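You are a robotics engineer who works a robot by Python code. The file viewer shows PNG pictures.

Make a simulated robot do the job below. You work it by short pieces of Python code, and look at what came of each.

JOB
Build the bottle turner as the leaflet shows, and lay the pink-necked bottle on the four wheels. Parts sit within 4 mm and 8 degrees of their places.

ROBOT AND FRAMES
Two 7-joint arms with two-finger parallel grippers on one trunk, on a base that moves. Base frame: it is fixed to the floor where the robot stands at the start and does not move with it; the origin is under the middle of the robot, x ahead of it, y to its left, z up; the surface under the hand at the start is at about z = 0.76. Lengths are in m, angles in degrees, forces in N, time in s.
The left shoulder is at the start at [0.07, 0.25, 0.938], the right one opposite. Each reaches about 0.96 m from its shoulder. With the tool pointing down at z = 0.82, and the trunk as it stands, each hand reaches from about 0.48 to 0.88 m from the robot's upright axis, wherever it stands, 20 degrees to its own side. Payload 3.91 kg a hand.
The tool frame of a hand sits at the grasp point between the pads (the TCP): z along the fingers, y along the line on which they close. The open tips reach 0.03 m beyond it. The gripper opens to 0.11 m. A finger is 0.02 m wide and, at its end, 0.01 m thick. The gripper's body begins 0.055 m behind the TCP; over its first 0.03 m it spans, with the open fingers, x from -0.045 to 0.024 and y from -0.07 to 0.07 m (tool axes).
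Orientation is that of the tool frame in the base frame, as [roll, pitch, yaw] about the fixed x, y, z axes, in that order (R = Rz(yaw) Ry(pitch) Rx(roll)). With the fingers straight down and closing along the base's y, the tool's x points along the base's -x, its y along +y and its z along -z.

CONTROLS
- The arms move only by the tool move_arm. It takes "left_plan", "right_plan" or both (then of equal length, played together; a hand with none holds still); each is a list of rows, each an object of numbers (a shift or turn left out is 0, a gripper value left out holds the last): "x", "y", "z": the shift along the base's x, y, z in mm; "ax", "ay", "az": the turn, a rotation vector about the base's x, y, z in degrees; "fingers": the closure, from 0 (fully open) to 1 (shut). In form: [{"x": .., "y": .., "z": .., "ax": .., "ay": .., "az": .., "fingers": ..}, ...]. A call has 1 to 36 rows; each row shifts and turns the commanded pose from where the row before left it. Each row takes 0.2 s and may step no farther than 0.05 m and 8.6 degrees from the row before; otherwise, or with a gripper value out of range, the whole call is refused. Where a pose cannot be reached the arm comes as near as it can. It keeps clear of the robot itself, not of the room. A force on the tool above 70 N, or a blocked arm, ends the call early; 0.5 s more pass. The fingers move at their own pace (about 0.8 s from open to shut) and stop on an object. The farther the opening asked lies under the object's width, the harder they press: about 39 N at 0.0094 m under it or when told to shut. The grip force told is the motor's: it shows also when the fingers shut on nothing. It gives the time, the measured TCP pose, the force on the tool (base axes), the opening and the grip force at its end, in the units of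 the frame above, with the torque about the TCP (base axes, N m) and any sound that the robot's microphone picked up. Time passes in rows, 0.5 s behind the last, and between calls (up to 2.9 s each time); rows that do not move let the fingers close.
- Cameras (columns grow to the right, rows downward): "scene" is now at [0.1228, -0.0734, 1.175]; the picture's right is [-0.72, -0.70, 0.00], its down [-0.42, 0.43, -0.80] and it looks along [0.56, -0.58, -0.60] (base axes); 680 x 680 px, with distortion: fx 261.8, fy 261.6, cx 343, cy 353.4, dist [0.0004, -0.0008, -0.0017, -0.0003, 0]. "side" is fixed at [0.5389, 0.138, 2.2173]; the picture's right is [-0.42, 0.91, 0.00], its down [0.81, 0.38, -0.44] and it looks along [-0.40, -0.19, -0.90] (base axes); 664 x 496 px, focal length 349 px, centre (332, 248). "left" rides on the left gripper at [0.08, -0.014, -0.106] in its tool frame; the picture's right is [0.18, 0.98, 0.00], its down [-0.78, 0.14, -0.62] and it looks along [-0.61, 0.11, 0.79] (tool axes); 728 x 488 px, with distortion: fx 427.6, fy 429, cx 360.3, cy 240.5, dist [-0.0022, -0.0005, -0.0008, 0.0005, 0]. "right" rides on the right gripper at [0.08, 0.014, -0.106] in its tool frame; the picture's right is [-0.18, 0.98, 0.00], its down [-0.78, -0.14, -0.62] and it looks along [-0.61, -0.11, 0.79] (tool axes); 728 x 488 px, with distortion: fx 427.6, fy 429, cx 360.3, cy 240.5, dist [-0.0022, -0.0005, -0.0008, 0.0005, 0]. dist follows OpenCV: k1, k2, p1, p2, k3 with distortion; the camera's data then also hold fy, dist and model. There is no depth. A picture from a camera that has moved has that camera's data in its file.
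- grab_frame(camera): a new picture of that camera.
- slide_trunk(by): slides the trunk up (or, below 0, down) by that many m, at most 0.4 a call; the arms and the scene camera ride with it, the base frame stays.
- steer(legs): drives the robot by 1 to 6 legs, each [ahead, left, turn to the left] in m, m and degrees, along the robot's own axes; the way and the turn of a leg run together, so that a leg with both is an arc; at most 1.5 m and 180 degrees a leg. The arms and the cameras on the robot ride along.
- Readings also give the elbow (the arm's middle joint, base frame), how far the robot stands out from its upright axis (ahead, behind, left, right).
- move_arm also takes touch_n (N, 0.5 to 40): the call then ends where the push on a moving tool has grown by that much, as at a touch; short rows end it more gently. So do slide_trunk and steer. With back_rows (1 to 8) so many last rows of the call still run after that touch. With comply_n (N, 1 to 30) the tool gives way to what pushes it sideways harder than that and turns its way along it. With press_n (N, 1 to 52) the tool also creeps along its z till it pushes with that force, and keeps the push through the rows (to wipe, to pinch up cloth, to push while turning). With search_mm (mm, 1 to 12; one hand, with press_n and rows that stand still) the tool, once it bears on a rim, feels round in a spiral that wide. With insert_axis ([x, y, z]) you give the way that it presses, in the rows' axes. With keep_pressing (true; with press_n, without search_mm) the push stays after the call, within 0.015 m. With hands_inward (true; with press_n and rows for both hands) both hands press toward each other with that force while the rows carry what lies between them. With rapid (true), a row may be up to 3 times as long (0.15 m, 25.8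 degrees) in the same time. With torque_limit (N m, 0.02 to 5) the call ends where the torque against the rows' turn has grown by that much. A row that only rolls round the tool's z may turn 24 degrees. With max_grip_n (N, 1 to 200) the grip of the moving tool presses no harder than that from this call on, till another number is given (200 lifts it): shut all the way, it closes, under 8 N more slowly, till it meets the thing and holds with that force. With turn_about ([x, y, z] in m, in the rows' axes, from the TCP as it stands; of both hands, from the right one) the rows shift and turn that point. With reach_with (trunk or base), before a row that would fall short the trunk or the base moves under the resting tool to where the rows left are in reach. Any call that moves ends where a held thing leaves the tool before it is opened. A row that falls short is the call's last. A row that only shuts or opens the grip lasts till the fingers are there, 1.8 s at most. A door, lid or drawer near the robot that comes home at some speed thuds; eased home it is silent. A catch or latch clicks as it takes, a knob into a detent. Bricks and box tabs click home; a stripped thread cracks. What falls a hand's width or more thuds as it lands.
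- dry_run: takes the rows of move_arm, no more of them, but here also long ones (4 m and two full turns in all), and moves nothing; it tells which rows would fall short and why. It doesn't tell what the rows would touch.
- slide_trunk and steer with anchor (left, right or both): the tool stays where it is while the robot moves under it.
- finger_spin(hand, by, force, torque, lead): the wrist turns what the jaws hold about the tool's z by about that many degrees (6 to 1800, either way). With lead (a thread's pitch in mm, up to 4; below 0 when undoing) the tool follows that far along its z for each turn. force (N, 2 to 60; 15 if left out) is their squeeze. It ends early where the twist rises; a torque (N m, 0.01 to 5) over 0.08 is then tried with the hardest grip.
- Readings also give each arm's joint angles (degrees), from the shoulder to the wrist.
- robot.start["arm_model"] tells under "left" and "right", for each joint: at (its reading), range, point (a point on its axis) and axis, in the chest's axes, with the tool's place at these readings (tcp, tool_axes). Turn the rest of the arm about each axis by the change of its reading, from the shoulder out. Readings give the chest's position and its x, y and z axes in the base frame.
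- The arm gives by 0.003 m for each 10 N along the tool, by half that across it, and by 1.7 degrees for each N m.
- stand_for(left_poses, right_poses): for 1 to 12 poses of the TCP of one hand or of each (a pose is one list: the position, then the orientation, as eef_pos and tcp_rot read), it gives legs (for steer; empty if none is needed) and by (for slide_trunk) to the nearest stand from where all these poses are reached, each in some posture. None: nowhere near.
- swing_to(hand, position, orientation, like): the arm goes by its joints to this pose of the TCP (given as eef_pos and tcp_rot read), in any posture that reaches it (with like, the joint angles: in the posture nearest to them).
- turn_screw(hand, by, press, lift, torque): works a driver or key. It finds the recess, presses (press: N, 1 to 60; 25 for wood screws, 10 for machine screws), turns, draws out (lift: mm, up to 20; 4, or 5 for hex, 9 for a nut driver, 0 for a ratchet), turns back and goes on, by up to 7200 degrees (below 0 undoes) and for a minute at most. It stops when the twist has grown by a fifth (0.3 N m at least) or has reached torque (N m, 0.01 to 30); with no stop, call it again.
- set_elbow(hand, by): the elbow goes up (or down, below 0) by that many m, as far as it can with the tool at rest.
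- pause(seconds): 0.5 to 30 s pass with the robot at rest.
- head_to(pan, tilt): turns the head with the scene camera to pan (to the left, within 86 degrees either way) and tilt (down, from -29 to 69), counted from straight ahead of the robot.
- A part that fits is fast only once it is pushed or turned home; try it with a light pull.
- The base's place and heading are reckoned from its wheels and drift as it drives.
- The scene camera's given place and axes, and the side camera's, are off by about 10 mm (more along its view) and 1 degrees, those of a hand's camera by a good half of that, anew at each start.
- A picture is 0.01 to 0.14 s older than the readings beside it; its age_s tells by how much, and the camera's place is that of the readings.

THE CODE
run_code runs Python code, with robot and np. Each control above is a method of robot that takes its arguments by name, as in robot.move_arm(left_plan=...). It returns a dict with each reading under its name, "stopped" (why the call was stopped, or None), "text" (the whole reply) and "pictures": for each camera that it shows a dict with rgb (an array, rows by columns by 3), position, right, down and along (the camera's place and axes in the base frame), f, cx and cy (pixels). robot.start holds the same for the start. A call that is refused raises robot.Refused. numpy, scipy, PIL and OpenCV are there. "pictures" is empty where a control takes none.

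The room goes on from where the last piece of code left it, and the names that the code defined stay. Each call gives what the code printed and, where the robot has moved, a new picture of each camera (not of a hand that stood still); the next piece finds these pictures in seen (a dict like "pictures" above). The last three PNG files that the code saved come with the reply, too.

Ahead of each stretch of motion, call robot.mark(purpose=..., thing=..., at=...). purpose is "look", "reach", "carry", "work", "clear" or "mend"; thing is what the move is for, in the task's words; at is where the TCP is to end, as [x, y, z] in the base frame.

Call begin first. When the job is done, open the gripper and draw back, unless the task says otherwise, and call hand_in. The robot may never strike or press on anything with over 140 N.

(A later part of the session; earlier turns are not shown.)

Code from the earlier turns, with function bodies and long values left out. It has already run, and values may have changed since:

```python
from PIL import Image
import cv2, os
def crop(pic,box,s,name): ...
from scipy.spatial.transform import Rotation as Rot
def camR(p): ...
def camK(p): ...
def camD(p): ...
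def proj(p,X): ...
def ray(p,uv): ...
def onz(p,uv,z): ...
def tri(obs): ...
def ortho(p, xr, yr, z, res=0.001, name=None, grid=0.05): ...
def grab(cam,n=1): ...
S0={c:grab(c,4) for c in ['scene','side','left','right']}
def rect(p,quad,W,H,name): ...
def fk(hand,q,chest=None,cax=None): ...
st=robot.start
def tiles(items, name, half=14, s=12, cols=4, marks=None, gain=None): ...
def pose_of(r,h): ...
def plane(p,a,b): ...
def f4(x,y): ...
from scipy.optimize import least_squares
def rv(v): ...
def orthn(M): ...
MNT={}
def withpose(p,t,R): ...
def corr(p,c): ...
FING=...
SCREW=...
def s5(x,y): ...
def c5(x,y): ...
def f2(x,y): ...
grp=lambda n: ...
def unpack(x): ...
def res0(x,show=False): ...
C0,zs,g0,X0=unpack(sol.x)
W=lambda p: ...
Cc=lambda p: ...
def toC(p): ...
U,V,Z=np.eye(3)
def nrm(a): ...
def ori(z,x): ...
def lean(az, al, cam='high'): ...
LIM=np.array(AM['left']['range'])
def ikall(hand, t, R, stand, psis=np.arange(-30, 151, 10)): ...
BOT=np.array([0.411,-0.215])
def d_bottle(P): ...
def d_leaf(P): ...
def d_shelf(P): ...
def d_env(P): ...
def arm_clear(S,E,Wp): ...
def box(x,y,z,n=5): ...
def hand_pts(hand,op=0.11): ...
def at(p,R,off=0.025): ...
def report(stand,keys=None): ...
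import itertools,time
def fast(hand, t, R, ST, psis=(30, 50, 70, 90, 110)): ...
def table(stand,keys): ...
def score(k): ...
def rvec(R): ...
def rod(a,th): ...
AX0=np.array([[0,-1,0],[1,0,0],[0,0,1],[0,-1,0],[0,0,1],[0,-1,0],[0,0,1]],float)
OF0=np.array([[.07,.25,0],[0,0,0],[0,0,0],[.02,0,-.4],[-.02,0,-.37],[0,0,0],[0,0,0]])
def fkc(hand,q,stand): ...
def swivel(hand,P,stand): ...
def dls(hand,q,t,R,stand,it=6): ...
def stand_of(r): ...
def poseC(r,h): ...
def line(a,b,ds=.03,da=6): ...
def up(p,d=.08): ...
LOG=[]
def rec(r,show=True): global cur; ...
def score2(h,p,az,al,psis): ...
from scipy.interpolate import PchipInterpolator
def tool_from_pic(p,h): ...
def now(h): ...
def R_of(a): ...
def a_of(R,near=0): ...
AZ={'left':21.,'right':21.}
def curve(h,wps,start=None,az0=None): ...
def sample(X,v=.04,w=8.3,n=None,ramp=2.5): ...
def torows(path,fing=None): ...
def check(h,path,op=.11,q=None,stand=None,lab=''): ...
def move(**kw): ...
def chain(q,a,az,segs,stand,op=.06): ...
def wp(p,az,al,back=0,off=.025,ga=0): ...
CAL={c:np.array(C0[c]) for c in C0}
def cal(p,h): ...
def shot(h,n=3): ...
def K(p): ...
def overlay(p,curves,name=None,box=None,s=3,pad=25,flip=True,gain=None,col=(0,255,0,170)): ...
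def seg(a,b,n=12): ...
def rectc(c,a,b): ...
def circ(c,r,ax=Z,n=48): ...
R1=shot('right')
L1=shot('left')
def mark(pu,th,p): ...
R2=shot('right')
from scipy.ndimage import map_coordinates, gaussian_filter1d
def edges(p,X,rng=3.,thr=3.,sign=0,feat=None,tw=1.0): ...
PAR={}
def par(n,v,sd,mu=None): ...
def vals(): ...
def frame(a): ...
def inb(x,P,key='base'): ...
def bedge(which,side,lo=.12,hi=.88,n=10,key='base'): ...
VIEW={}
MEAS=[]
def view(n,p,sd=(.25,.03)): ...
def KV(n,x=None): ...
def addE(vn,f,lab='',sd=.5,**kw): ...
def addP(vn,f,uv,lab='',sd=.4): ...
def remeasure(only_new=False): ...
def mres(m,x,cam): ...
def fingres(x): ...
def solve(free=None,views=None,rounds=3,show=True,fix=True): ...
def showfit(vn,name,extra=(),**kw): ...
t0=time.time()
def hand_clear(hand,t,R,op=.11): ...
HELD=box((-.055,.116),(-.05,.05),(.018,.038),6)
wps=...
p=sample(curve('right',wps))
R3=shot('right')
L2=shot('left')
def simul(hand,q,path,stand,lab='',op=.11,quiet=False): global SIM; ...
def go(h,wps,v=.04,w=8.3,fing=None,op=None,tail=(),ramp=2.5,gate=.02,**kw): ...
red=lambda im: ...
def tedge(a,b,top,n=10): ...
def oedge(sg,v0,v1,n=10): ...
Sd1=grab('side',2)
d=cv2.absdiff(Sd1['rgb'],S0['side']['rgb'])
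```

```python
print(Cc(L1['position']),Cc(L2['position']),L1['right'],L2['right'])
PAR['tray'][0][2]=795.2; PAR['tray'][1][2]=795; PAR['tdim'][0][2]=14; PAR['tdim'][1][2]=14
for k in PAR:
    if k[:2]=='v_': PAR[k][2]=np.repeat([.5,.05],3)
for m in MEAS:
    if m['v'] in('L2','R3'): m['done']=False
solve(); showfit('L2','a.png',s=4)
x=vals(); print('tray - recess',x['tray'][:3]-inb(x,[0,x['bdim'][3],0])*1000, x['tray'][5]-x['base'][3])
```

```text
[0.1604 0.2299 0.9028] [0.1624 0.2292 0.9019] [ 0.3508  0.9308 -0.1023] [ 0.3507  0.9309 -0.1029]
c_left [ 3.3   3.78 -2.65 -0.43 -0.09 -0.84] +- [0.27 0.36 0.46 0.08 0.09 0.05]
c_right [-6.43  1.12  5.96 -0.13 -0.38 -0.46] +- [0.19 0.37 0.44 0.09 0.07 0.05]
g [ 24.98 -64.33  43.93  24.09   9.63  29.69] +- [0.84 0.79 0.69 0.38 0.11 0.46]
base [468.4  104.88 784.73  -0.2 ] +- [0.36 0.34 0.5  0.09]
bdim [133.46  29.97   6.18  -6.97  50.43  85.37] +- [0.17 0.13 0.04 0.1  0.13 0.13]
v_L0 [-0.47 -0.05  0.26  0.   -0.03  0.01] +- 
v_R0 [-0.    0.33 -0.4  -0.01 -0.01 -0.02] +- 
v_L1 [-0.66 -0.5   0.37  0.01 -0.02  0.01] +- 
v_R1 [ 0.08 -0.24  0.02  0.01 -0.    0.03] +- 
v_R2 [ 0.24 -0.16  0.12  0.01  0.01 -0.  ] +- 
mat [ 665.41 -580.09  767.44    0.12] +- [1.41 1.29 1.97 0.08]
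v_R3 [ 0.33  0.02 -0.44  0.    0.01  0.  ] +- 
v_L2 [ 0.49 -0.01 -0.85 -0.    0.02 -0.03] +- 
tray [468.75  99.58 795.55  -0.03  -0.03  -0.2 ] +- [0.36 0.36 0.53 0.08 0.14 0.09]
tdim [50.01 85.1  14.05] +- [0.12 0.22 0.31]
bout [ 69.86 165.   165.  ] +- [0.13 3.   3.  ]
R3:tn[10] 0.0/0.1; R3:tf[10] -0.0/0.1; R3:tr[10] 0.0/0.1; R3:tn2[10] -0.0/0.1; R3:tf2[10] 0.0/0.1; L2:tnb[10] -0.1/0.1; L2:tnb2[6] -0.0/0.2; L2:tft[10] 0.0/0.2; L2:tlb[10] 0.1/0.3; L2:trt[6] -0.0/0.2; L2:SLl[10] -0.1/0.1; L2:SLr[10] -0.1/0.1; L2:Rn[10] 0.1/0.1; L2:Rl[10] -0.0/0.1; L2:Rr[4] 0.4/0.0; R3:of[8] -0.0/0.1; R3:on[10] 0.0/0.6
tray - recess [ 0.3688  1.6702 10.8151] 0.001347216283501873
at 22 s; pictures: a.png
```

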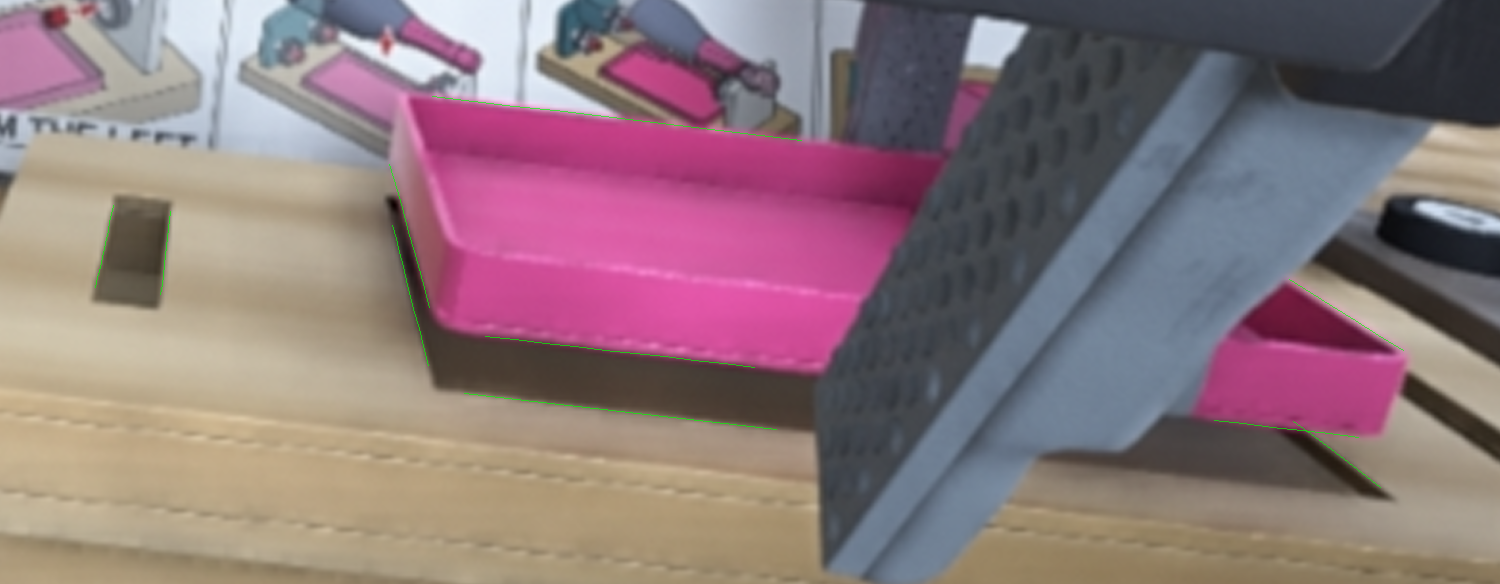

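```python
def view(n,p,sd=(.8,.05)): VIEW[n]=p; p['name']=n; par('v_'+n,np.zeros(6),np.repeat(sd,3))
for k in PAR:
    if k[:2]=='v_': PAR[k][2]=np.repeat([.8,.05],3)
def row(d=(0,0,0),r=(0,0,0),f=None):
    o=dict(zip(['x','y','z','ax','ay','az'],map(float,np.r_[W(d),W(r)])))
    if f is not None: o['fingers']=float(f)
    return o
def rec(r,show=True,hands=('left','right')):
    global cur
    cur=r; LOG.append({k:v for k,v in r.items() if k!='pictures'})
    s=stand_of(r); print('t',r['clock'],'stop',r['stopped'])
    for h in hands:
        t,R=poseC(r,h); q=r[h+'_joint angles']; P=fkc(h,q,s)[2]
        print(' ',h,t,'q',np.round(q).astype(int),'sw %.0f'%swivel(h,P,s),'F',Cc(r.get(h+'_mean force',r[h+'_ft_force'])).round(1),'T',Cc(r[h+'_torque']).round(2),'op',r[h+'_opening'],r[h+'_grip_force'])
    ex={k:v for k,v in r.items() if k not in st and 'mean force' not in k and 'allow a turn' not in k}
    if ex: print(' ',ex)
    return r
def move(**kw): return rec(robot.move_arm(**kw),hands=[h for h in ('left','right') if h+'_plan' in kw])
r=move(right_plan=[row([-.4,-1.6,-4]),row([0,0,-3])]+[row([0,0,-1.5])]*7,touch_n=5)
print(now('right')[0])
L3=shot('left'); overlay(K(L3),[],'a.png',box=(0,100,400,300),s=4)
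```

```text
t 24.6 stop stopped in row 9 (right hand): the force on the tool changed by as much as was asked; the commanded pose now lies on the row's line, as far along as the tool got
  right [0.4675 0.0669 0.8147] q [  59   23 -117   85 -122   53   11] sw 107 F [ 0.4 -0.2 -0.5] T [ 0.03 -0.04  0.02] op 0.0988 19.0
  {'stopped in row 9 (right hand)': "the force on the tool changed by as much as was asked; the commanded pose now lies on the row's line, as far along as the tool got"}
[0.4678 0.0676 0.8146]
at 25 s; pictures: scene, right, side, a.png
```

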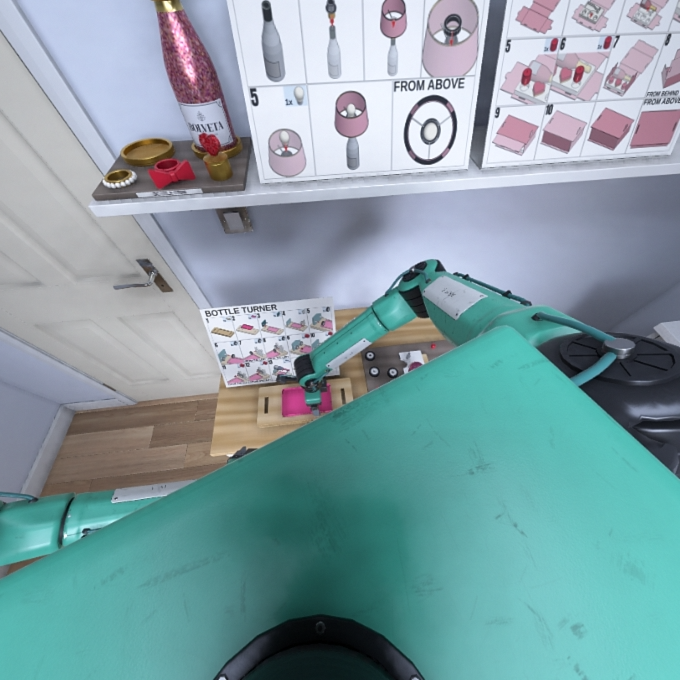

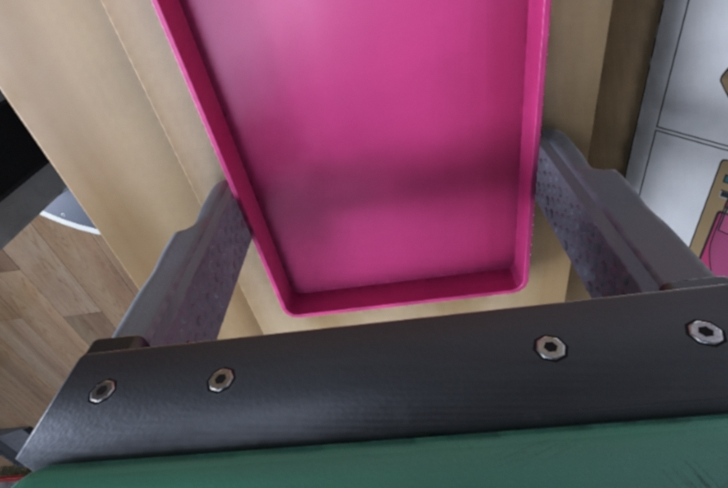

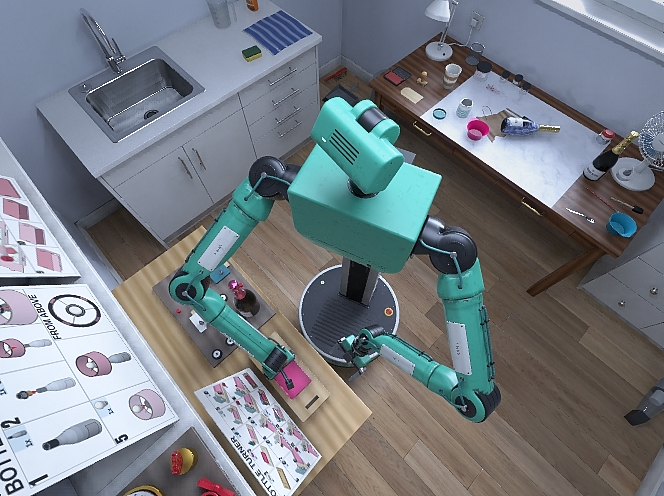

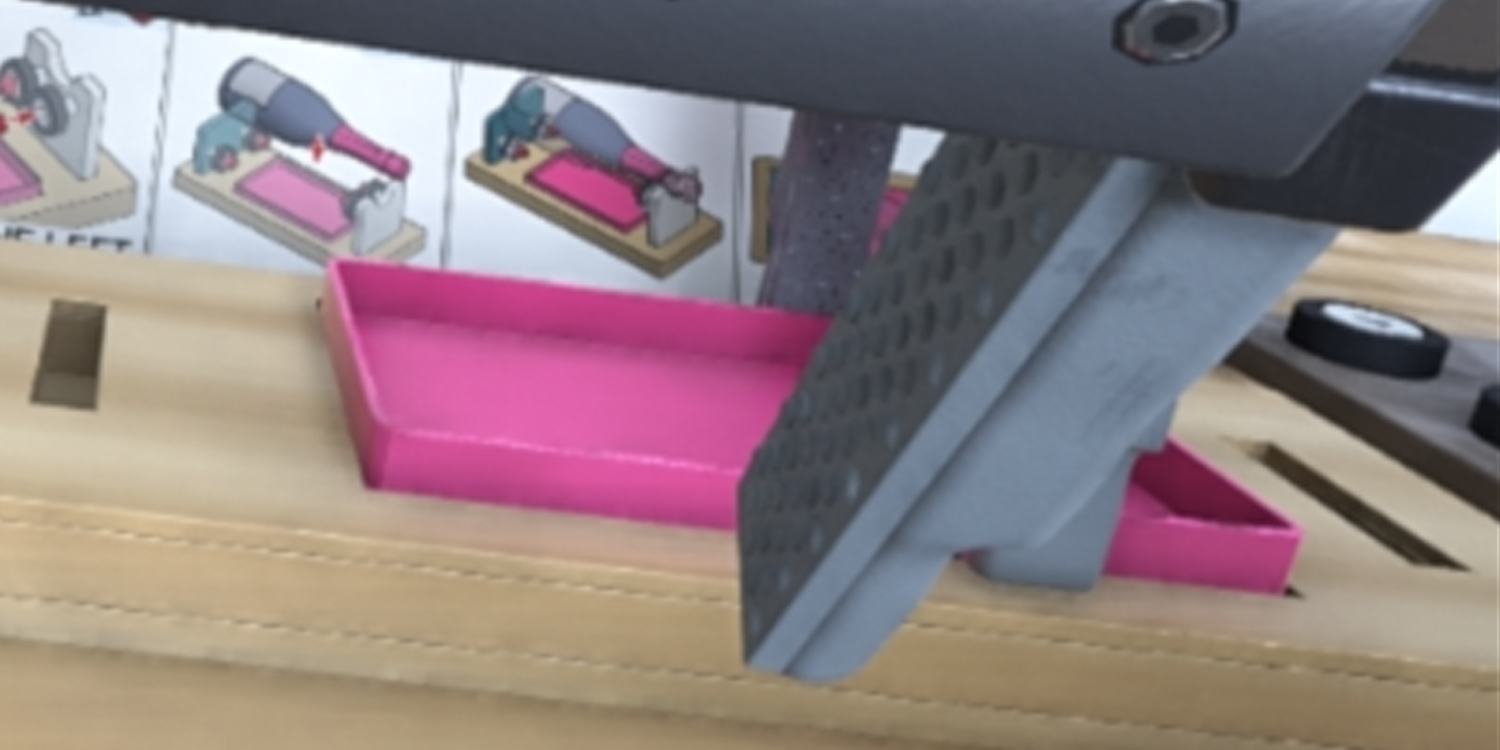

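```python
HELD=None; ZM=0.770
teal_h=wp([.403,-.455,.785],-180,-30,.065,off=.031)
wps=[[.468,.062,.86,-90,0],[.50,-.05,.895,-100,0],[.565,-.19,.905,-112,0],[.57,-.33,.90,-145,-12],teal_h]
p=sample(curve('right',wps)); q=check('right',p); print(teal_h)
a=wp([.403,-.455,.785],-180,-30,0,off=.031); b=wp([.4684,.229,.845],-90,60,0,off=.031)
S_=chain(q,p[-1],-180,[('down',[a]),('carry',[a+[0.005,0,.05,0,0,0],[.52,-.38,.90,-135,-15],[.57,-.22,.92,-105,0],[.52,-.05,.92,-100,15],[.475,.11,.90,-92,45],b])],stand_of(cur))
print(SIM['Q'].round(0)[::2])
check('right',p)
if min(SIM['arm'],SIM['hand'])>.025:
    mark('clear','pink tray',wps[0]); move(right_plan=[row(f=0)])
    mark('reach','teal upright',teal_h); go('right',wps,tail=[{}]); R4=shot('right')
    Image.fromarray(R4['rgb'][::-1,::-1]).resize((1456,976),Image.LANCZOS).save('a.png')
```

```text
r n=20   [  56   74 -119   81  -73   56   17] sw 126 arm 0.067 hand 0.044@0 err 0.000
[   0.451    -0.455     0.8681 -180.      -30.        0.    ]
down 4   [  49   69 -120   76  -69   48   14] sw 133 arm 0.175 hand 0.127@3 err 0.000
carry 25 [  43   27  -98   79 -148   -3   16] sw 90 arm -0.005 hand 0.051@13 err 0.000
[[  51.   71. -121.   78.  -71.   49.   16.  132.]
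 [  59.   76. -121.   87.  -81.   55.   18.  124.]
 [  63.   75. -120.   91.  -92.   56.   15.  120.]
 [  65.   74. -120.   94. -101.   55.   10.  118.]
 [  67.   72. -119.   97. -108.   53.    2.  115.]
 [  69.   68. -118.   99. -111.   51.   -5.  112.]
 [  69.   62. -117.  100. -112.   48.   -6.  110.]
 [  68.   57. -115.  104. -117.   45.    2.  108.]
 [  65.   51. -112.  106. -125.   42.   11.  105.]
 [  59.   47. -109.  105. -134.   32.   15.  102.]
 [  51.   41. -103.   98. -143.   18.   17.   97.]
 [  45.   31.  -99.   86. -147.    4.   16.   91.]
 [  43.   27.  -98.   79. -148.   -3.   16.   90.]]
r n=20   [  56   74 -119   81  -73   56   17] sw 126 arm 0.067 hand 0.044@0 err 0.000
t 25.4 stop None
  right [0.4669 0.0671 0.8149] q [  59   23 -117   85 -122   53   11] sw 107 F [ 0.1 -0.   0.6] T [-0.02 -0.01  0.03] op 0.1098 0.0
r n=20   [  56   74 -119   81  -73   56   17] sw 126 arm 0.067 hand 0.044@0 err 0.000
t 30.7 stop None
  right [ 0.4509 -0.4555  0.8702] q [  55   75 -118   81  -74   56   17] sw 125 F [-0.3  0.3 -0.3] T [-0.01  0.01  0.02] op 0.1098 0.1
  at [ 0.4508 -0.4563  0.8689] [-179.78  -30.03   -0.11] off mm [-0.2 -1.3  0.7]
at 31 s; pictures: scene, right, side, a.png
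```

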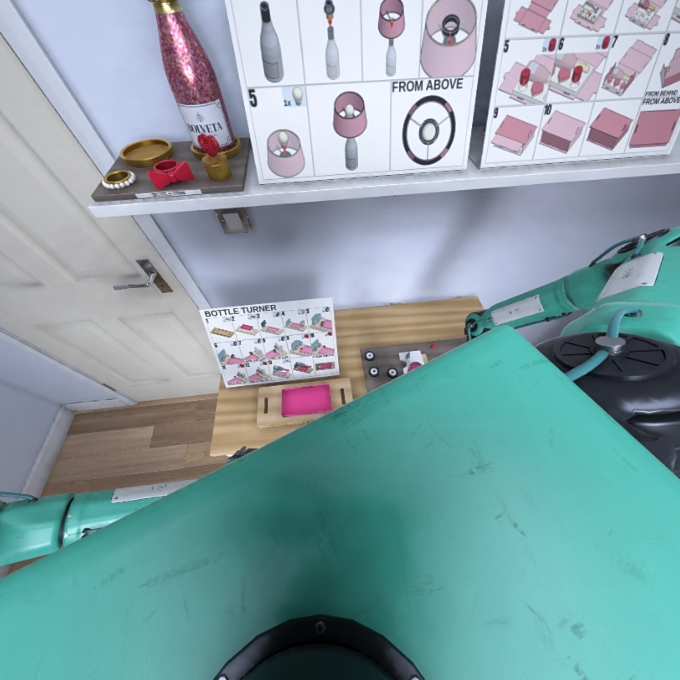

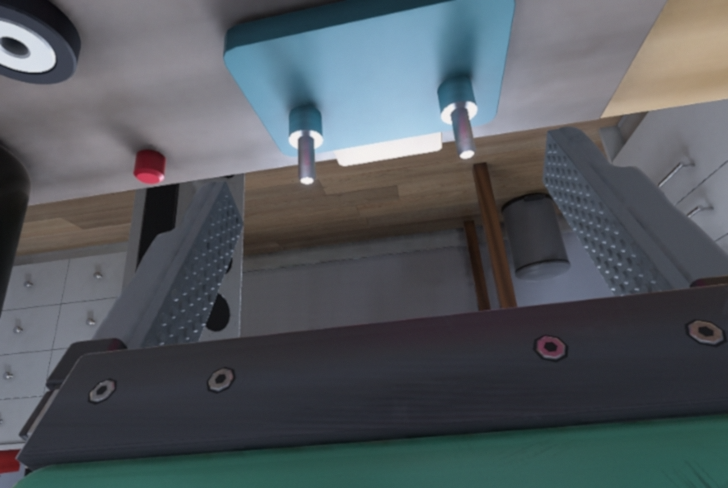

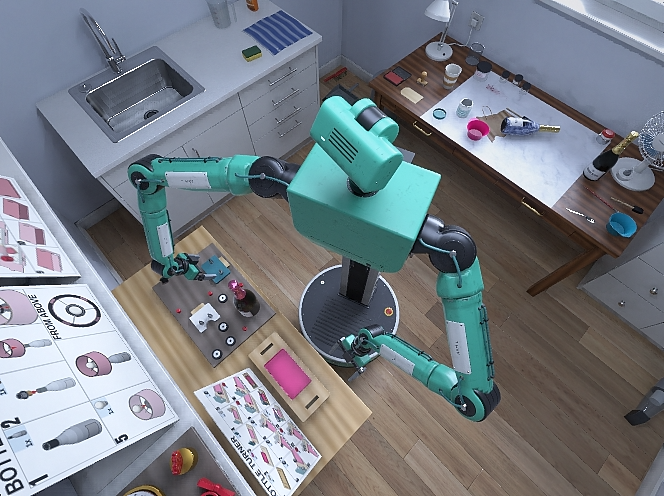

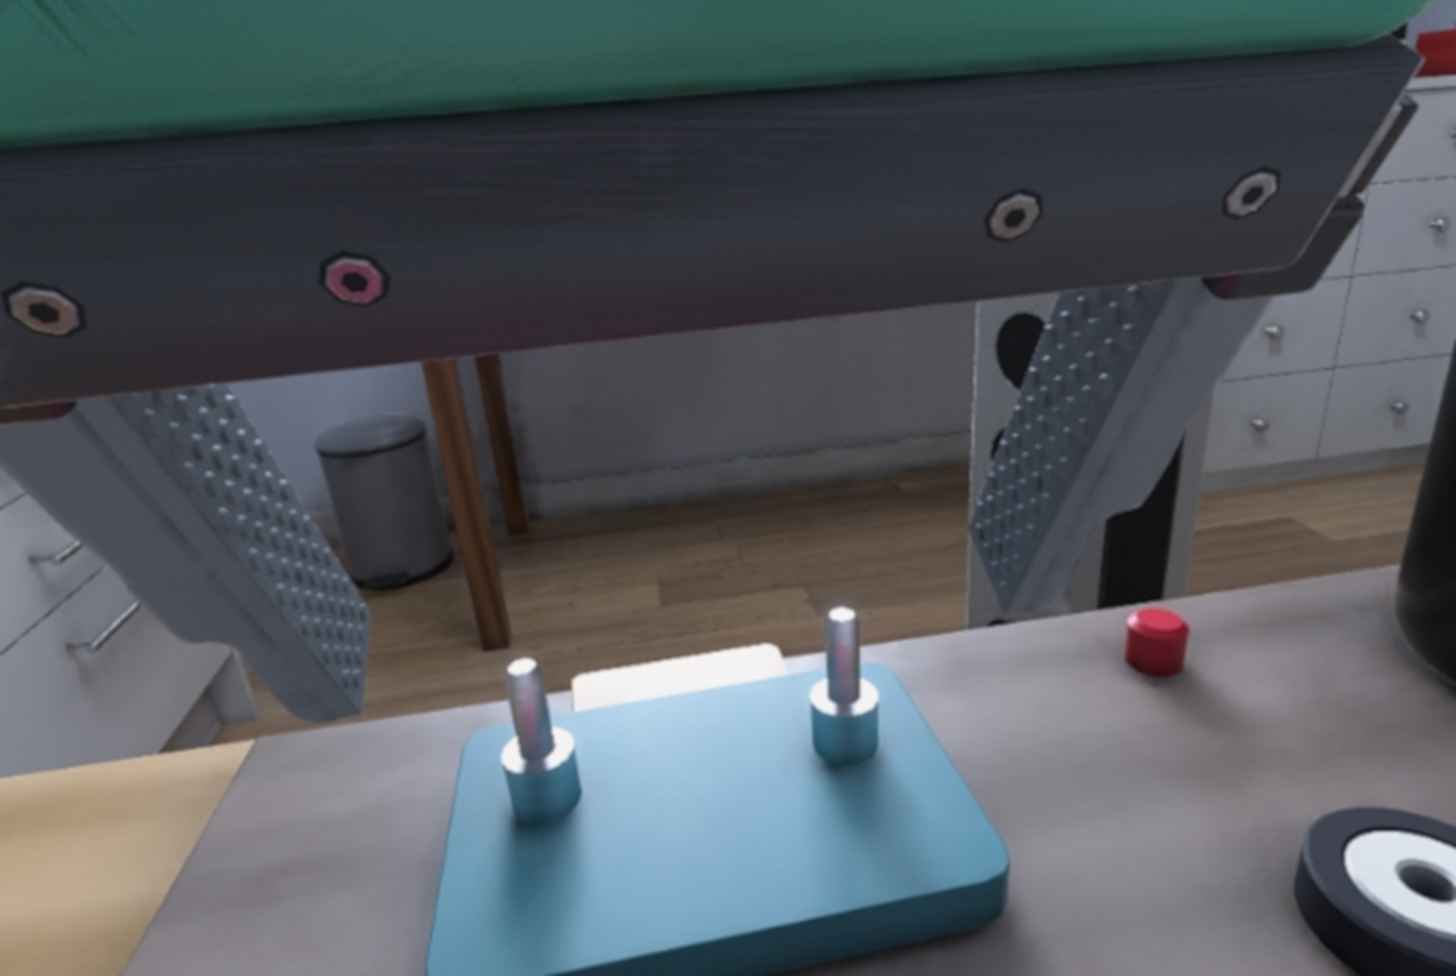

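```python
a=wp([.403,-.455,.785],-180,-30,0,off=.031)
def P_(w): return (np.array(w[:3]),R_of(w[3:]))
for hd,zt,du in [(21.1,1.437,0),(21.1,1.5,0),(35,1.437,0),(35,1.5,0),(45,1.46,0)]:
    sd_=[.0035+du,0,hd,zt]
    so=[x for x in ikall('right',*P_(a),sd_,psis=np.arange(90,175,2)) if x[1][5]>0 and x[1][1]<90]
    for j3 in (-120,-133):
        x=min(so,key=lambda x:abs(x[1][2]-j3)); print(hd,zt,'pick sw',x[0],x[1].round())
        for b in (wp([.4684,.229,.818],-90,60,0,off=.031),wp([.505,.185,.818],-90,50,0,off=.031)):
            S_=chain(x[1],P_(a),-180,[('   c',[a+[0.005,0,.05,0,0,0],[.52,-.38,.90,-135,-15],[.57,-.22,.92,-105,0],[.52,-.05,.92,-100,15],[.475,.11,.90,-92,40],b])],sd_)
view('R4',R4)
# upright frame: origin at the shoulder's middle on the peg face, x along the width, y up the plate, z along the pegs
par('teal0',[371,-454,782,-90],np.array([5,5,1.5,2])); par('ud',[60,79,37,33,8,12,3.75,36],np.array([2,3,2,3,1,2,.5,4]))
print(onz(K(R4),f2(845,745),.782),onz(K(R4),f2(546,803),.782))
def teal_model(x,key):
    w,h,pu,ph,rs,hs,ra,ha=x['ud']; C=[rectc([0,h/2,z],U*w,V*h/2) for z in (0,-12)]+[rectc([0,-9,0],U*30,V*9)]
    for s in (-1,1): C+=[circ([s*pu,ph,0],rs),circ([s*pu,ph,hs],rs),circ([s*pu,ph,ha],ra)]
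    return [inb(x,c,key) for c in C]
overlay(K(R4),teal_model(vals(),'teal0'),'a.png',s=5)
```

```text
21.1 1.437 pick sw 132 [  48.   69. -119.   76.  -70.   48.   15.]
   c 26  [  42   24 -100   73 -145   -7   14] sw 92 arm -0.011 hand 0.052@14 err 0.000
   c 25  [  53   27 -112   76 -134   -1   13] sw 105 arm 0.031 hand 0.030@24 err 0.000
21.1 1.437 pick sw 140 [  58.   66. -134.   76.  -62.   44.   12.]
   c 26  [  41   24  -98   73 -159   -6   26] sw 89 arm -0.017 hand 0.052@14 err 0.000
   c 25  [  53   27 -111   76 -149   -1   27] sw 104 arm 0.037 hand 0.030@24 err 0.000
21.1 1.5 pick sw 138 [  42.   60. -120.   63.  -60.   45.    7.]
   c 26  [  40   17 -103   57 -149  -16   18] sw 95 arm 0.021 hand 0.052@14 err 0.000
   c 25  [  49   20 -115   62 -141   -9   20] sw 109 arm 0.050 hand 0.030@24 err 0.000
21.1 1.5 pick sw 146 [  48.   57. -132.   63.  -51.   41.    4.]
   c 26  [  37   17  -98   57 -161  -15   26] sw 90 arm 0.012 hand 0.052@14 err 0.000
   c 25  [  48   21 -112   62 -154   -8   31] sw 105 arm 0.049 hand 0.030@24 err 0.000
35 1.437 pick sw 150 [  33.   77. -118.   77.  -52.   35.    3.]
   c 26  [  25   37  -77   82 -164   -2   23] sw 78 arm -0.020 hand 0.052@14 err 0.000
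   c 25  [  37   43  -91   86 -163    4   32] sw 92 arm 0.036 hand 0.030@24 err 0.000
35 1.437 pick sw 156 [  45.   75. -135.   77.  -44.   32.   -1.]
   c 26  [  25   37  -77   82 -164   -2   23] sw 78 arm -0.020 hand 0.052@14 err 0.000
   c 25  [  37   43  -91   86 -164    4   33] sw 93 arm 0.036 hand 0.030@24 err 0.000
35 1.5 pick sw 156 [  28.   67. -120.   64.  -38.   34.   -6.]
   c 26  [  24   31  -78   68 -164  -11   21] sw 79 arm 0.002 hand 0.052@14 err 0.000
   c 25  [  33   37  -90   73 -164   -3   30] sw 92 arm 0.042 hand 0.030@24 err 0.000
35 1.5 pick sw 164 [  36.   64. -134.   64.  -26.   32.  -13.]
   c 26  [  24   31  -78   68 -164  -11   21] sw 79 arm 0.002 hand 0.052@14 err 0.000
   c 25  [  33   37  -90   73 -164   -3   30] sw 92 arm 0.040 hand 0.030@24 err 0.000
45 1.46 pick sw 172 [  20.   74. -122.   71.  -15.   28.  -24.]
   c 26  [  10   41  -60   83 -164   -5   17] sw 72 arm -0.014 hand 0.052@14 err 0.000
   c 25  [  18   49  -71   87 -163    2   26] sw 86 arm 0.028 hand 0.030@24 err 0.000
45 1.46 pick sw 174 [  23.   73. -127.   71.  -12.   28.  -26.]
   c 26  [  10   41  -60   83 -164   -5   17] sw 72 arm -0.014 hand 0.052@14 err 0.000
   c 25  [  18   49  -71   87 -163    2   26] sw 86 arm 0.022 hand 0.030@24 err 0.000
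[ 0.4029 -0.4203  0.782 ] [ 0.4056 -0.4923  0.782 ]
at 31 s; pictures: a.png
```

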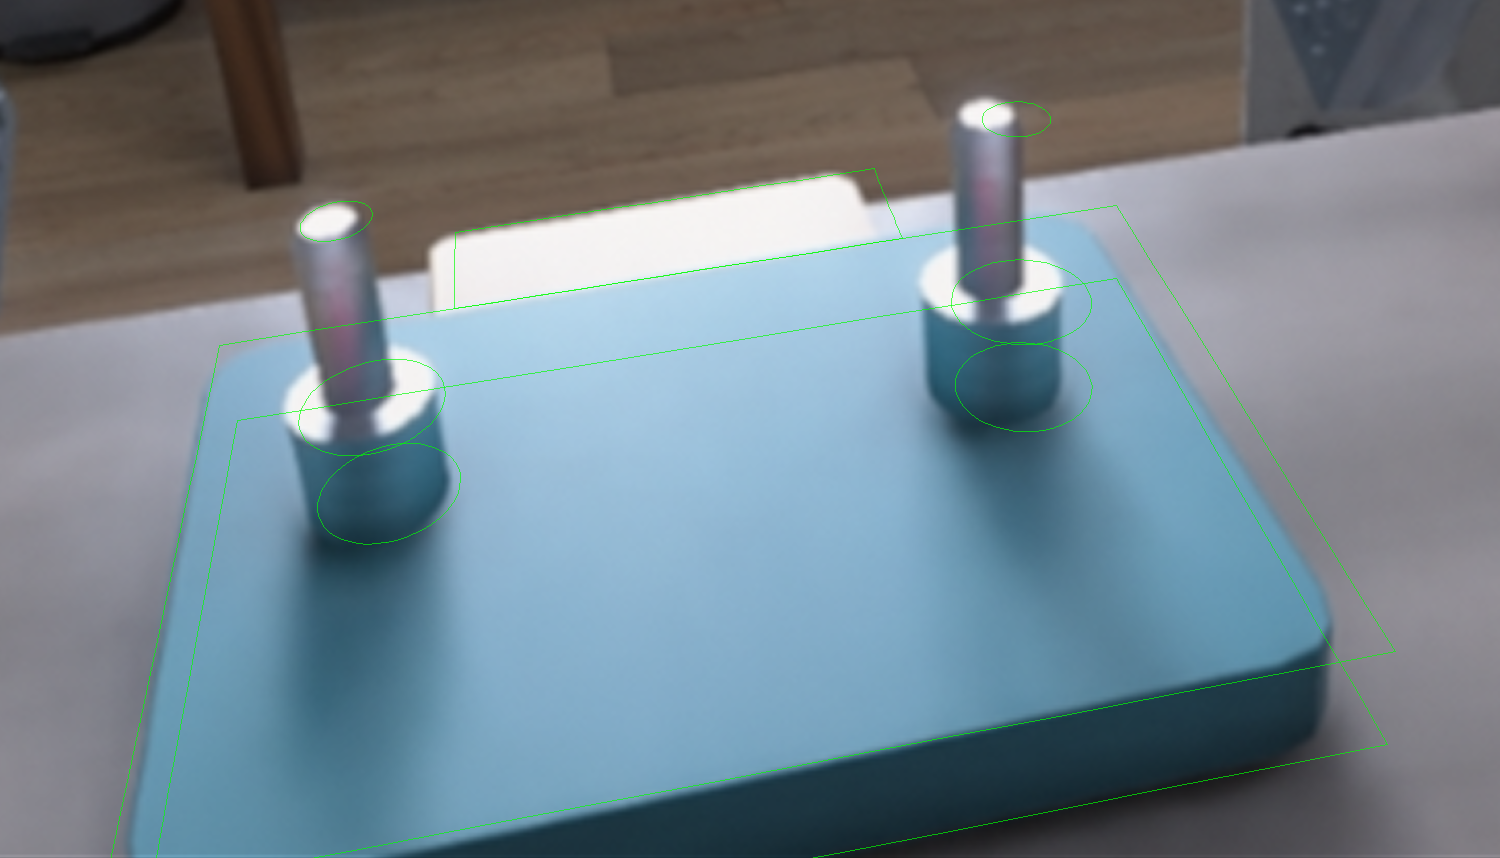

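```python
PAR['teal0'][0][:]=[371,-456.6,782,-90]; PAR['ud'][0][:]=[58,79,36,32.5,8,13,3.9,36]
def ue(key,dk,a,b,n=8): return lambda x: inb(x,seg(a(x[dk]),b(x[dk]),n),key)
def sil(vn,cf,side,n=6):
    # silhouette of a cylinder; cf(x)->(end a, end b, radius)
    o=KV(vn)['position']
    def f(x):
        a,b,r=cf(x); ax=nrm(b-a); d=o-a; d=d-ax*(d@ax); D=np.linalg.norm(d); d=d/D; e=np.cross(ax,d); c=r/D
        return seg(a,b,n)+r*(d*c+side*e*np.sqrt(1-c*c))
    return f
def pegc(key,dk,s,part):
    def cf(x):
        w,h,pu,ph,rs,hs,ra,ha=x[dk]; z0,z1,r=(2,hs-2,rs) if part=='s' else (hs+7,ha-3,ra)
        return inb(x,[s*pu,ph,z0],key),inb(x,[s*pu,ph,z1],key),r*1e-3
    return cf
def arc(cf,a0,a1,n=10):
    th=np.radians(np.linspace(a0,a1,n))[:,None]
    def f(x): c,e1,e2=cf(x); return c+e1*np.cos(th)+e2*np.sin(th)
    return f
def pegcirc(key,dk,s,which):
    def cf(x):
        w,h,pu,ph,rs,hs,ra,ha=x[dk]; z,r={'st':(hs,rs),'sb':(0,rs),'tip':(ha,ra-1)}[which]; R=frame(x[key])[1]
        return inb(x,[s*pu,ph,z],key),R[:,0]*r*1e-3,R[:,1]*r*1e-3
    return cf
k='teal0'; par('tab',[30,18],np.array([.1,1.5]))
addE('R4',ue(k,'ud',lambda d:[-d[0],10,0],lambda d:[-d[0],d[1]-10,0]),'sl'); addE('R4',ue(k,'ud',lambda d:[d[0],10,0],lambda d:[d[0],d[1]-10,0]),'sr')
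addE('R4',ue(k,'ud',lambda d:[-48,d[1],0],lambda d:[20,d[1],0]),'top'); addE('R4',ue(k,'ud',lambda d:[-26,0,0],lambda d:[26,0,0]),'sh')
addE('R4',ue(k,'tab',lambda d:[-26,-d[1],0],lambda d:[26,-d[1],0]),'tb')
for s in (-1,1):
    addE('R4',ue(k,'tab',lambda d,s=s:[s*d[0],-9,0],lambda d,s=s:[s*d[0],-14,0],3),'ts')
    addE('R4',arc(pegcirc(k,'ud',s,'st'),-30,60,6),'st',rng=2); addE('R4',arc(pegcirc(k,'ud',s,'st'),120,210,6),'st',rng=2); addE('R4',arc(pegcirc(k,'ud',s,'tip'),0,330,12),'tip',rng=2,sd=.8)
    for sd_ in (-1,1): addE('R4',sil('R4',pegc(k,'ud',s,'a'),sd_),'ax',rng=2); addE('R4',sil('R4',pegc(k,'ud',s,'s'),sd_),'sp',rng=2)
PAR['teal0'][1][2]=781.8; PAR['teal0'][2][2]=.5
solve(free=['teal0','ud','tab','v_R4'],views=['R4'],rounds=4)
showfit('R4','a.png',s=5)
```

```text
teal0 [ 370.82 -456.74  781.77  -88.45] +- [1.15 0.82 0.45 0.1 ]
ud [57.58 79.42 36.18 31.73  8.02 13.67  3.95 35.92] +- [0.25 0.39 0.26 0.96 0.07 0.7  0.05 0.6 ]
tab [30.01 17.84] +- [0.09 0.26]
v_R4 [-0.06  0.07 -0.02 -0.   -0.01 -0.01] +- 
R4:sl[8] -0.1/0.6; R4:sr[8] -0.0/0.6; R4:top[8] 0.0/0.0; R4:sh[8] 0.0/0.1; R4:tb[8] 0.0/0.1; R4:ts[3] -0.0/0.2; R4:st[6] -0.2/0.1; R4:st[6] -0.3/0.1; R4:tip[12] -0.1/0.1; R4:ax[6] -0.1/0.2; R4:sp[6] -0.0/0.6; R4:ax[3] 0.1/0.1; R4:sp[6] 0.2/0.5; R4:ts[3] 0.3/0.4; R4:st[6] -0.2/0.2; R4:st[6] -0.3/0.2; R4:tip[12] -0.3/0.2; R4:ax[6] -0.0/0.2; R4:sp[6] -0.2/0.5; R4:ax[4] 0.1/0.1; R4:sp[6] 0.2/0.4
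at 31 s; pictures: a.png
```

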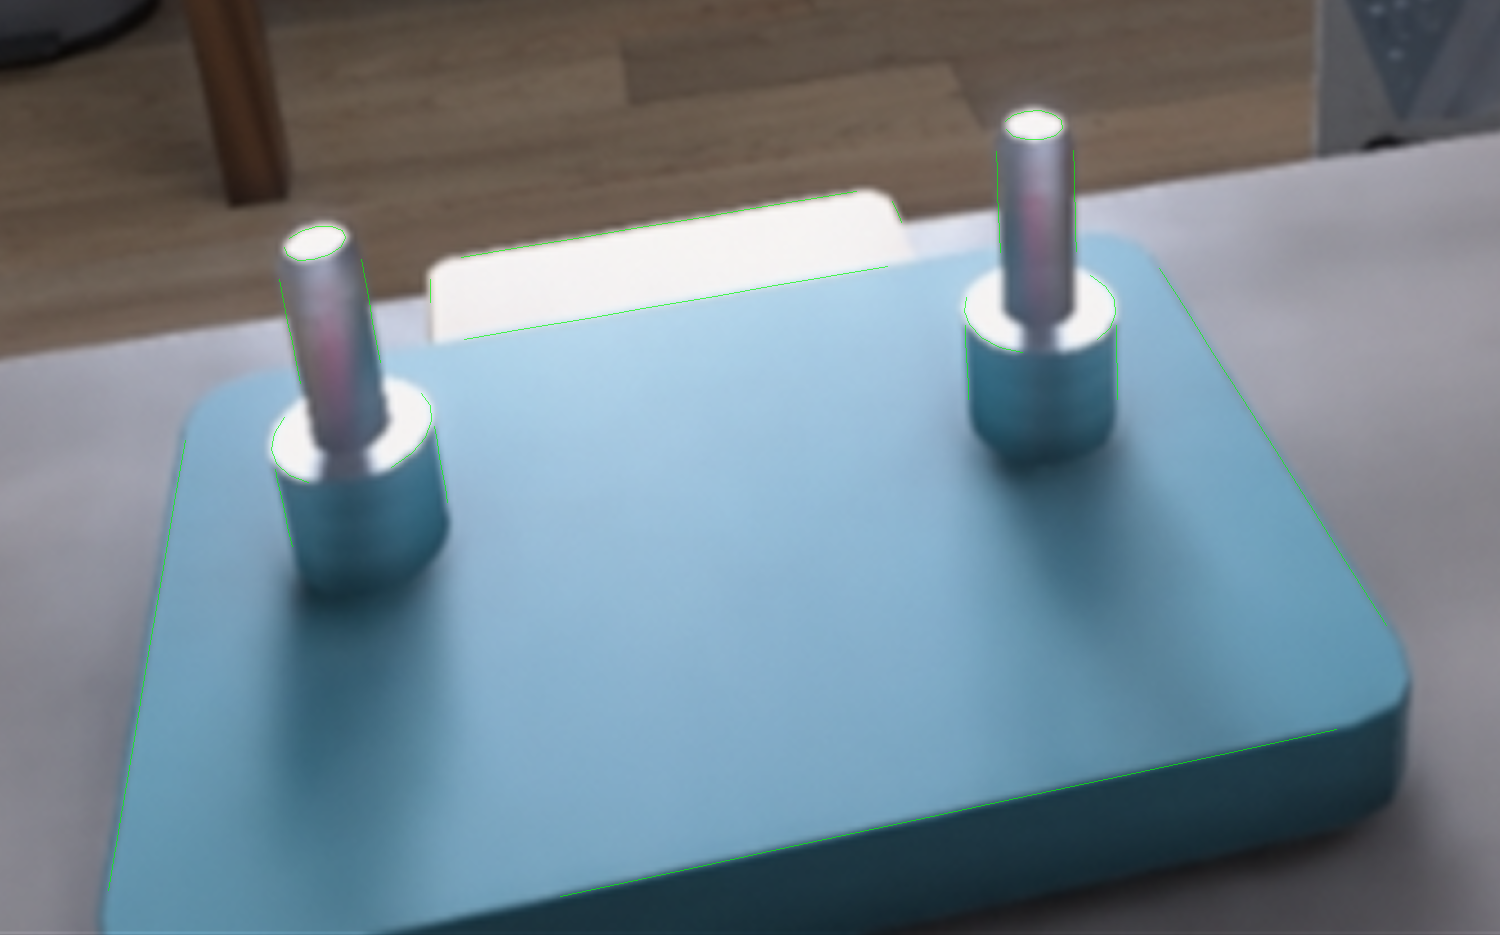

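```python
def bfk(Qd,stand,hand='right'):
    n=len(Qd); q=np.radians(Qd); R=np.tile(np.eye(3),(n,1,1)); p=np.zeros((n,3)); P=[];A=[]
    for i in range(7):
        p=p+R@OF0[i]; P.append(p); a=AX0[i]; A.append(R@a); Kk=np.array([[0,-a[2],a[1]],[a[2],0,-a[0]],[-a[1],a[0],0]])
        R=R@(np.eye(3)+np.sin(q[:,i])[:,None,None]*Kk+(1-np.cos(q[:,i]))[:,None,None]*(Kk@Kk))
    M=np.diag([1,-1,1.]) if hand=='right' else np.eye(3); B=rod(Z,np.radians(stand[2]))@M; o=np.array([stand[0],stand[1],stand[3]])
    return (p-.19*R[:,:,2])@B.T+o,B@R@np.diag([-1,1,-1.])@M,np.stack(P,1)@B.T+o,np.stack(A,1)@B.T*np.linalg.det(M)
def bsim(Q,T,R,stand,hand='right'):
    Q=Q.copy(); QS=[];PS=[];ER=[]
    for k in range(T.shape[1]):
        for it in range(3):
            t0,R0,P,A=bfk(Q,stand,hand); D=R[:,k]@R0.transpose(0,2,1)
            e=np.c_[T[:,k]-t0,.5*np.stack([D[:,2,1]-D[:,1,2],D[:,0,2]-D[:,2,0],D[:,1,0]-D[:,0,1]],1)]
            if it==2: break
            Jt=np.concatenate([np.cross(A,t0[:,None]-P),A],2)
            dq=np.degrees((Jt@np.linalg.solve(Jt.transpose(0,2,1)@Jt+1e-4*np.eye(6),e[...,None]))[...,0])
            Q=np.clip(Q+dq*np.minimum(1,14/(abs(dq).max(1)+1e-9))[:,None],LIM[:,0],LIM[:,1])
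        QS.append(Q);PS.append(P);ER.append(np.linalg.norm(e,axis=1))
    return np.stack(QS,1),np.stack(PS,1),np.stack(ER,1)
BOTTLE_UP=True
def d_bottle(P):
    if not BOTTLE_UP: return np.ones(len(P))
    h=P[:,2]-ZM; r=np.hypot(P[:,0]-BOT[0],P[:,1]-BOT[1])-np.interp(h,[0,.13,.20,.23,.3],[.043,.043,.023,.019,.019])
    return np.where(h>.3,np.hypot(np.maximum(r,0),h-.3),r)
def d_leaf(P):
    o=np.array([0.564,-0.027,0.76]); e=nrm([0.151,0,0.26]); n=np.array([-e[2],0,e[0]]); Q=P-o
    d=np.stack([Q@n,P[:,2]-1.02,np.abs(Q[:,1]-.21)-.21],1); return np.linalg.norm(np.maximum(d,0),axis=1)+np.minimum(d.max(1),0)
def d_box(P,b):
    b=np.array(b); d=np.abs(P-b.mean(1))-(b[:,1]-b[:,0])/2; return np.linalg.norm(np.maximum(d,0),axis=1)+np.minimum(d.max(1),0)
LOW={'flat':[[.33,.9],[-.7,.45],[.6,.786]],'tray':[[.418,.519],[.012,.184],[.7,.795]],'greypegs':[[.54,.605],[-.30,-.283],[.7,.819]]}
TALL={'lefthand':[[.05,.325],[.14,.31],[.82,1.05]]}
def hand_pts2(op):
    return np.vstack([box((-.045,.024),(-.07,.07),(-.105,-.055),3),box((-.01,.01),(-op/2-.012,op/2+.012),(-.01,.03),2),box((.062,.112),(-.008,.036),(-.147,-.097),2),circ([0,0,-.19],.052,n=6)[:6]])
def a_R(A): return (Rot.from_euler('ZXY',A.reshape(-1,3)[:,[0,2,1]],degrees=True).as_matrix()@lean(0,0)).reshape(A.shape[:-1]+(3,3))
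def plan(a,vias,b,q,op=.06,held=None,pre=(),post=(),stand=None,gens=60,pop=48,hc=.04,ac=.06,sig=1.,swmin=108,j6min=15,extra=None,seed=0,show=True):
    stand=stand or stand_of(cur); f6=lambda w: np.r_[w,[0]*(6-len(w))]
    fixa=[f6(a)]+[f6(w) for w in pre]; fixb=[f6(w) for w in post]+[f6(b)]; m=np.array([f6(w) for w in vias]).ravel(); nv=len(vias)
    sc=np.tile([.02,.025,.02,9,9,7],nv)*sig; HP=hand_pts2(op) if held is None else np.vstack([hand_pts2(op),held]); N=34
    _,_,P,A=fkc('right',q,stand); J=np.vstack([np.cross(A,P[5]-P).T,A.T]); nul=np.linalg.svd(J)[2][-1]
    def ev(Xs,det=False):
        Y=[]
        for x in Xs:
            Pw=np.vstack(fixa+[x.reshape(nv,6)]+fixb); d=np.diff(Pw,axis=0); s=np.r_[0,np.cumsum(np.hypot(np.linalg.norm(d[:,:3],axis=1)/.04,np.linalg.norm(d[:,3:],axis=1)/8)+1e-6)]
            Y.append(PchipInterpolator(s,Pw)(np.linspace(0,s[-1],N)))
        Y=np.array(Y); n=len(Y); T=Y[...,:3]; R=a_R(Y[...,3:]); Yn=Y/np.array([.04]*3+[8]*3)
        d=np.diff(Yn,axis=1); length=np.linalg.norm(d[...,:3],axis=2).sum(1)+.7*np.linalg.norm(d[...,3:],axis=2).sum(1); bend=(np.diff(Yn,2,axis=1)**2).sum((1,2))
        Pts=(T[:,:,None]+HP@R.transpose(0,1,3,2)).reshape(-1,3)
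        ch=np.min([d_env(Pts)]+[d_box(Pts,v) for v in TALL.values()],0).reshape(n,N,-1).min(2); cl=np.min([d_box(Pts,v) for v in LOW.values()],0).reshape(n,N,-1).min(2)
        s=np.cumsum(np.c_[np.zeros(n),np.linalg.norm(np.diff(T,axis=1),axis=2)],1); s2=s[:,-1:]-s
        need=lambda c,lim,g: np.minimum(lim,np.minimum(c[:,:1]+g*s,c[:,-1:]+g*s2))
        cost=length+1.5*bend+1500*np.maximum(need(ch,hc,.1)-ch,0).max(1)+1500*np.maximum(need(cl,.025,.2)-cl,0).max(1)
        Q0=np.concatenate([np.tile(q+nul*k,(n,1)) for k in (0,8,-8)]); QS,PS,ER=bsim(Q0,np.tile(T,(3,1,1)),np.tile(R,(3,1,1,1)),stand)
        E=PS[:,:,3];Wp=PS[:,:,5]; ca=(d_env(np.stack([E+(Wp-E)*k for k in np.linspace(0,1,8)],2).reshape(-1,3))-.058).reshape(3*n,N,-1).min(2)
        mg=np.minimum(QS-LIM[:,0],LIM[:,1]-QS)-np.array([10,8,20,15,20,8,12]); mg=mg-np.minimum(mg[:,:1],0)
        c2=1000*np.maximum(ac-ca,0).max(1)+.5*np.maximum(-mg,0).max((1,2))+600*ER.max(1)+.6*np.maximum(abs(np.diff(QS,axis=1)).max((1,2))-9,0)+.3*np.maximum(j6min-abs(QS[:,-1,5]),0)
        if extra: c2=c2+extra(QS)
        c2=c2.reshape(3,n); cost=cost+.5*c2.max(0)+.5*c2[0]
        if det:
            print('len %.1f bend %.1f hand %.3f low %.3f'%(length[0],bend[0],ch.min(),(cl-need(cl,.025,.2)).min()),'arm',ca.min(1).round(3),'err %.3f'%ER.max(),'dq %.0f'%abs(np.diff(QS,axis=1)).max(),'j3min %.0f'%QS[0,:,2].min())
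            for i in range(3): print('   end',QS[i,-1].round(),'sw %.0f'%swivel('right',PS[i,-1],stand))
            return QS[0,-1]
        return cost
    rng=np.random.default_rng(seed); Cv=np.eye(len(m)); best=(ev([m])[0],m.copy()); mu=pop//4; w=np.log(mu+.5)-np.log(np.arange(1,mu+1)); w/=w.sum()
    for g_ in range(gens):
        Zs=rng.standard_normal((pop,len(m)))@np.linalg.cholesky(Cv+1e-6*np.eye(len(m))).T; c=ev(m+Zs*sc); i=np.argsort(c)[:mu]
        if c[i[0]]<best[0]: best=(c[i[0]],m+Zs[i[0]]*sc)
        Cv=.8*Cv+.2*(Zs[i].T*w)@Zs[i]; m=m+(w@Zs[i])*sc
    qe=ev([best[1]],True); wps=fixa[1:]+list(best[1].reshape(nv,6))+fixb
    if show: print('cost %.1f'%best[0]); print(np.array(wps).round(3))
    return wps,qe
def grasp_wp(p,az,al,inset=.002,ga=0):
    # p: point on the part's axis at the height of the finger's lowest corner
    R=R_of([az,al,ga]); sx=1 if al<0 else -1; hdir=nrm(np.r_[-R[:2,2],0])
    return np.r_[np.array(p)+hdir*inset-R@[sx*.0096,0,.0297],az,al,ga]
def inv(T): return -T[1].T@T[0],T[1].T
def mul(A,B): return A[0]+A[1]@B[0],A[1]@B[1]
def W_(T,near): return np.r_[T[0],a_of(T[1],near)]
def slot_frame(x,sg,key='base'):
    Rb=frame(x[key])[1]; return inb(x,[0,sg*(x['bdim'][0]-6),0],key),Rb@np.stack([sg*U,Z,-sg*V],1)
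x=vals(); G=grasp_wp(inb(x,[0,x['ud'][3],2.0],'teal0'),-178.45,-30); INH=mul(inv(P_(G)),frame(x['teal0']))
PL=W_(mul(slot_frame(x,1),inv(INH)),-90); print(G,PL)
HELD=box((-.058,.058),(-.018,.08),(-.012,0),3)@INH[1].T+INH[0]
qg=check('right',sample(curve('right',[G])))
t0=time.time()
wps,qe=plan(G,[[.53,-.40,.92,-130,10],[.57,-.18,.93,-110,40],[.50,.02,.90,-100,55]],PL+[0,0,.026,0,0,0],qg,op=.09,held=HELD,pre=[G+[.002,0,.03,0,0,0]],post=[PL+[0,-.02,.05,0,0,0]]); print(time.time()-t0)
```

```text
[   0.4111   -0.4556    0.8143 -178.45    -30.        0.    ] [  0.4687   0.1998   0.825  -90.2016  60.      -0.0046]
r n=4    [  48   69 -119   77  -72   48   16] sw 132 arm 0.176 hand 0.128@3 err 0.000
len 34.3 bend 2.1 hand 0.041 low 0.000 arm [0.063 0.05  0.057] err 0.001 dq 11 j3min -133
   end [  61.   17. -132.   76.  -84.  -24.  -22.] sw 123
   end [  56.   21. -123.   76.  -91.  -18.  -23.] sw 114
   end [  65.   13. -140.   76.  -79.  -30.  -21.] sw 132
cost 45.3
[[   0.413   -0.456    0.844 -178.45   -30.       0.   ]
 [   0.487   -0.399    0.876 -155.128  -11.055   -3.378]
 [   0.563   -0.21     0.977 -107.909   31.376  -15.737]
 [   0.491    0.108    0.96  -109.636   47.213  -27.112]
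 [   0.469    0.18     0.875  -90.202   60.      -0.005]
 [   0.469    0.2      0.851  -90.202   60.      -0.005]]
7.174381971359253
at 31 s; pictures: none, as the robot has not moved
```

```python
mark('reach','teal upright',G)
r=go('right',[G],v=.022,tail=[{},dict(fingers=1.0)],max_grip_n=200)
R5=shot('right'); view('R5',R5)
overlay(KV('R5'),teal_model(vals(),'teal0'),'a.png',s=3)
p=sample(curve('right',wps)); check('right',p,.09); print(SIM['Q'].round())
```

```text
r n=6    [  48   69 -119   77  -72   48   16] sw 132 arm 0.174 hand 0.128@5 err 0.000
t 33.2 stop None
  right [ 0.4129 -0.4543  0.8156] q [  48   70 -118   78  -72   48   16] sw 132 F [0.2 0.3 1.7] T [ 0.01 -0.04  0.  ] op 0.087 38.8
  at [ 0.412  -0.4561  0.8145] [-178.85  -30.04    0.13] off mm [ 0.9 -0.5  0.2]
r n=28   [  62   16 -134   76  -83  -26  -22] sw 125 arm 0.056 hand 0.042@11 err 0.000
[[  49.   72. -119.   80.  -74.   49.   17.  131.]
 [  53.   75. -119.   85.  -79.   51.   19.  127.]
 [  56.   76. -119.   88.  -85.   49.   19.  125.]
 [  57.   76. -118.   91.  -91.   46.   18.  122.]
 [  58.   76. -118.   93.  -96.   44.   16.  120.]
 [  60.   77. -117.   95.  -99.   41.   13.  119.]
 [  61.   78. -116.   98. -101.   38.    8.  117.]
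 [  62.   79. -115.  100.  -99.   36.    1.  115.]
 [  63.   80. -114.  101.  -95.   34.   -9.  113.]
 [  63.   80. -113.  101.  -88.   32.  -22.  112.]
 [  64.   80. -111.  101.  -78.   32.  -35.  110.]
 [  63.   78. -108.  100.  -67.   33.  -47.  108.]
 [  62.   76. -106.  100.  -60.   32.  -52.  107.]
 [  61.   73. -106.  100.  -58.   29.  -51.  106.]
 [  61.   69. -106.  101.  -58.   26.  -47.  106.]
 [  62.   66. -107.  102.  -60.   23.  -43.  105.]
 [  63.   62. -108.  103.  -61.   19.  -38.  105.]
 [  64.   57. -111.  103.  -63.   15.  -32.  106.]
 [  66.   53. -114.  103.  -66.   11.  -26.  107.]
 [  68.   47. -118.  102.  -67.    5.  -20.  110.]
 [  71.   40. -124.  101.  -67.   -3.  -15.  114.]
 [  73.   33. -131.   99.  -65.  -13.  -16.  120.]
 [  73.   29. -134.   97.  -65.  -18.  -22.  124.]
 [  72.   27. -135.   94.  -68.  -21.  -26.  125.]
 [  69.   24. -135.   90.  -73.  -24.  -29.  125.]
 [  65.   20. -134.   83.  -80.  -25.  -27.  125.]
 [  63.   17. -134.   78.  -82.  -25.  -23.  125.]
 [  62.   16. -134.   76.  -83.  -26.  -22.  125.]]
at 33 s; pictures: scene, right, side, a.png
```

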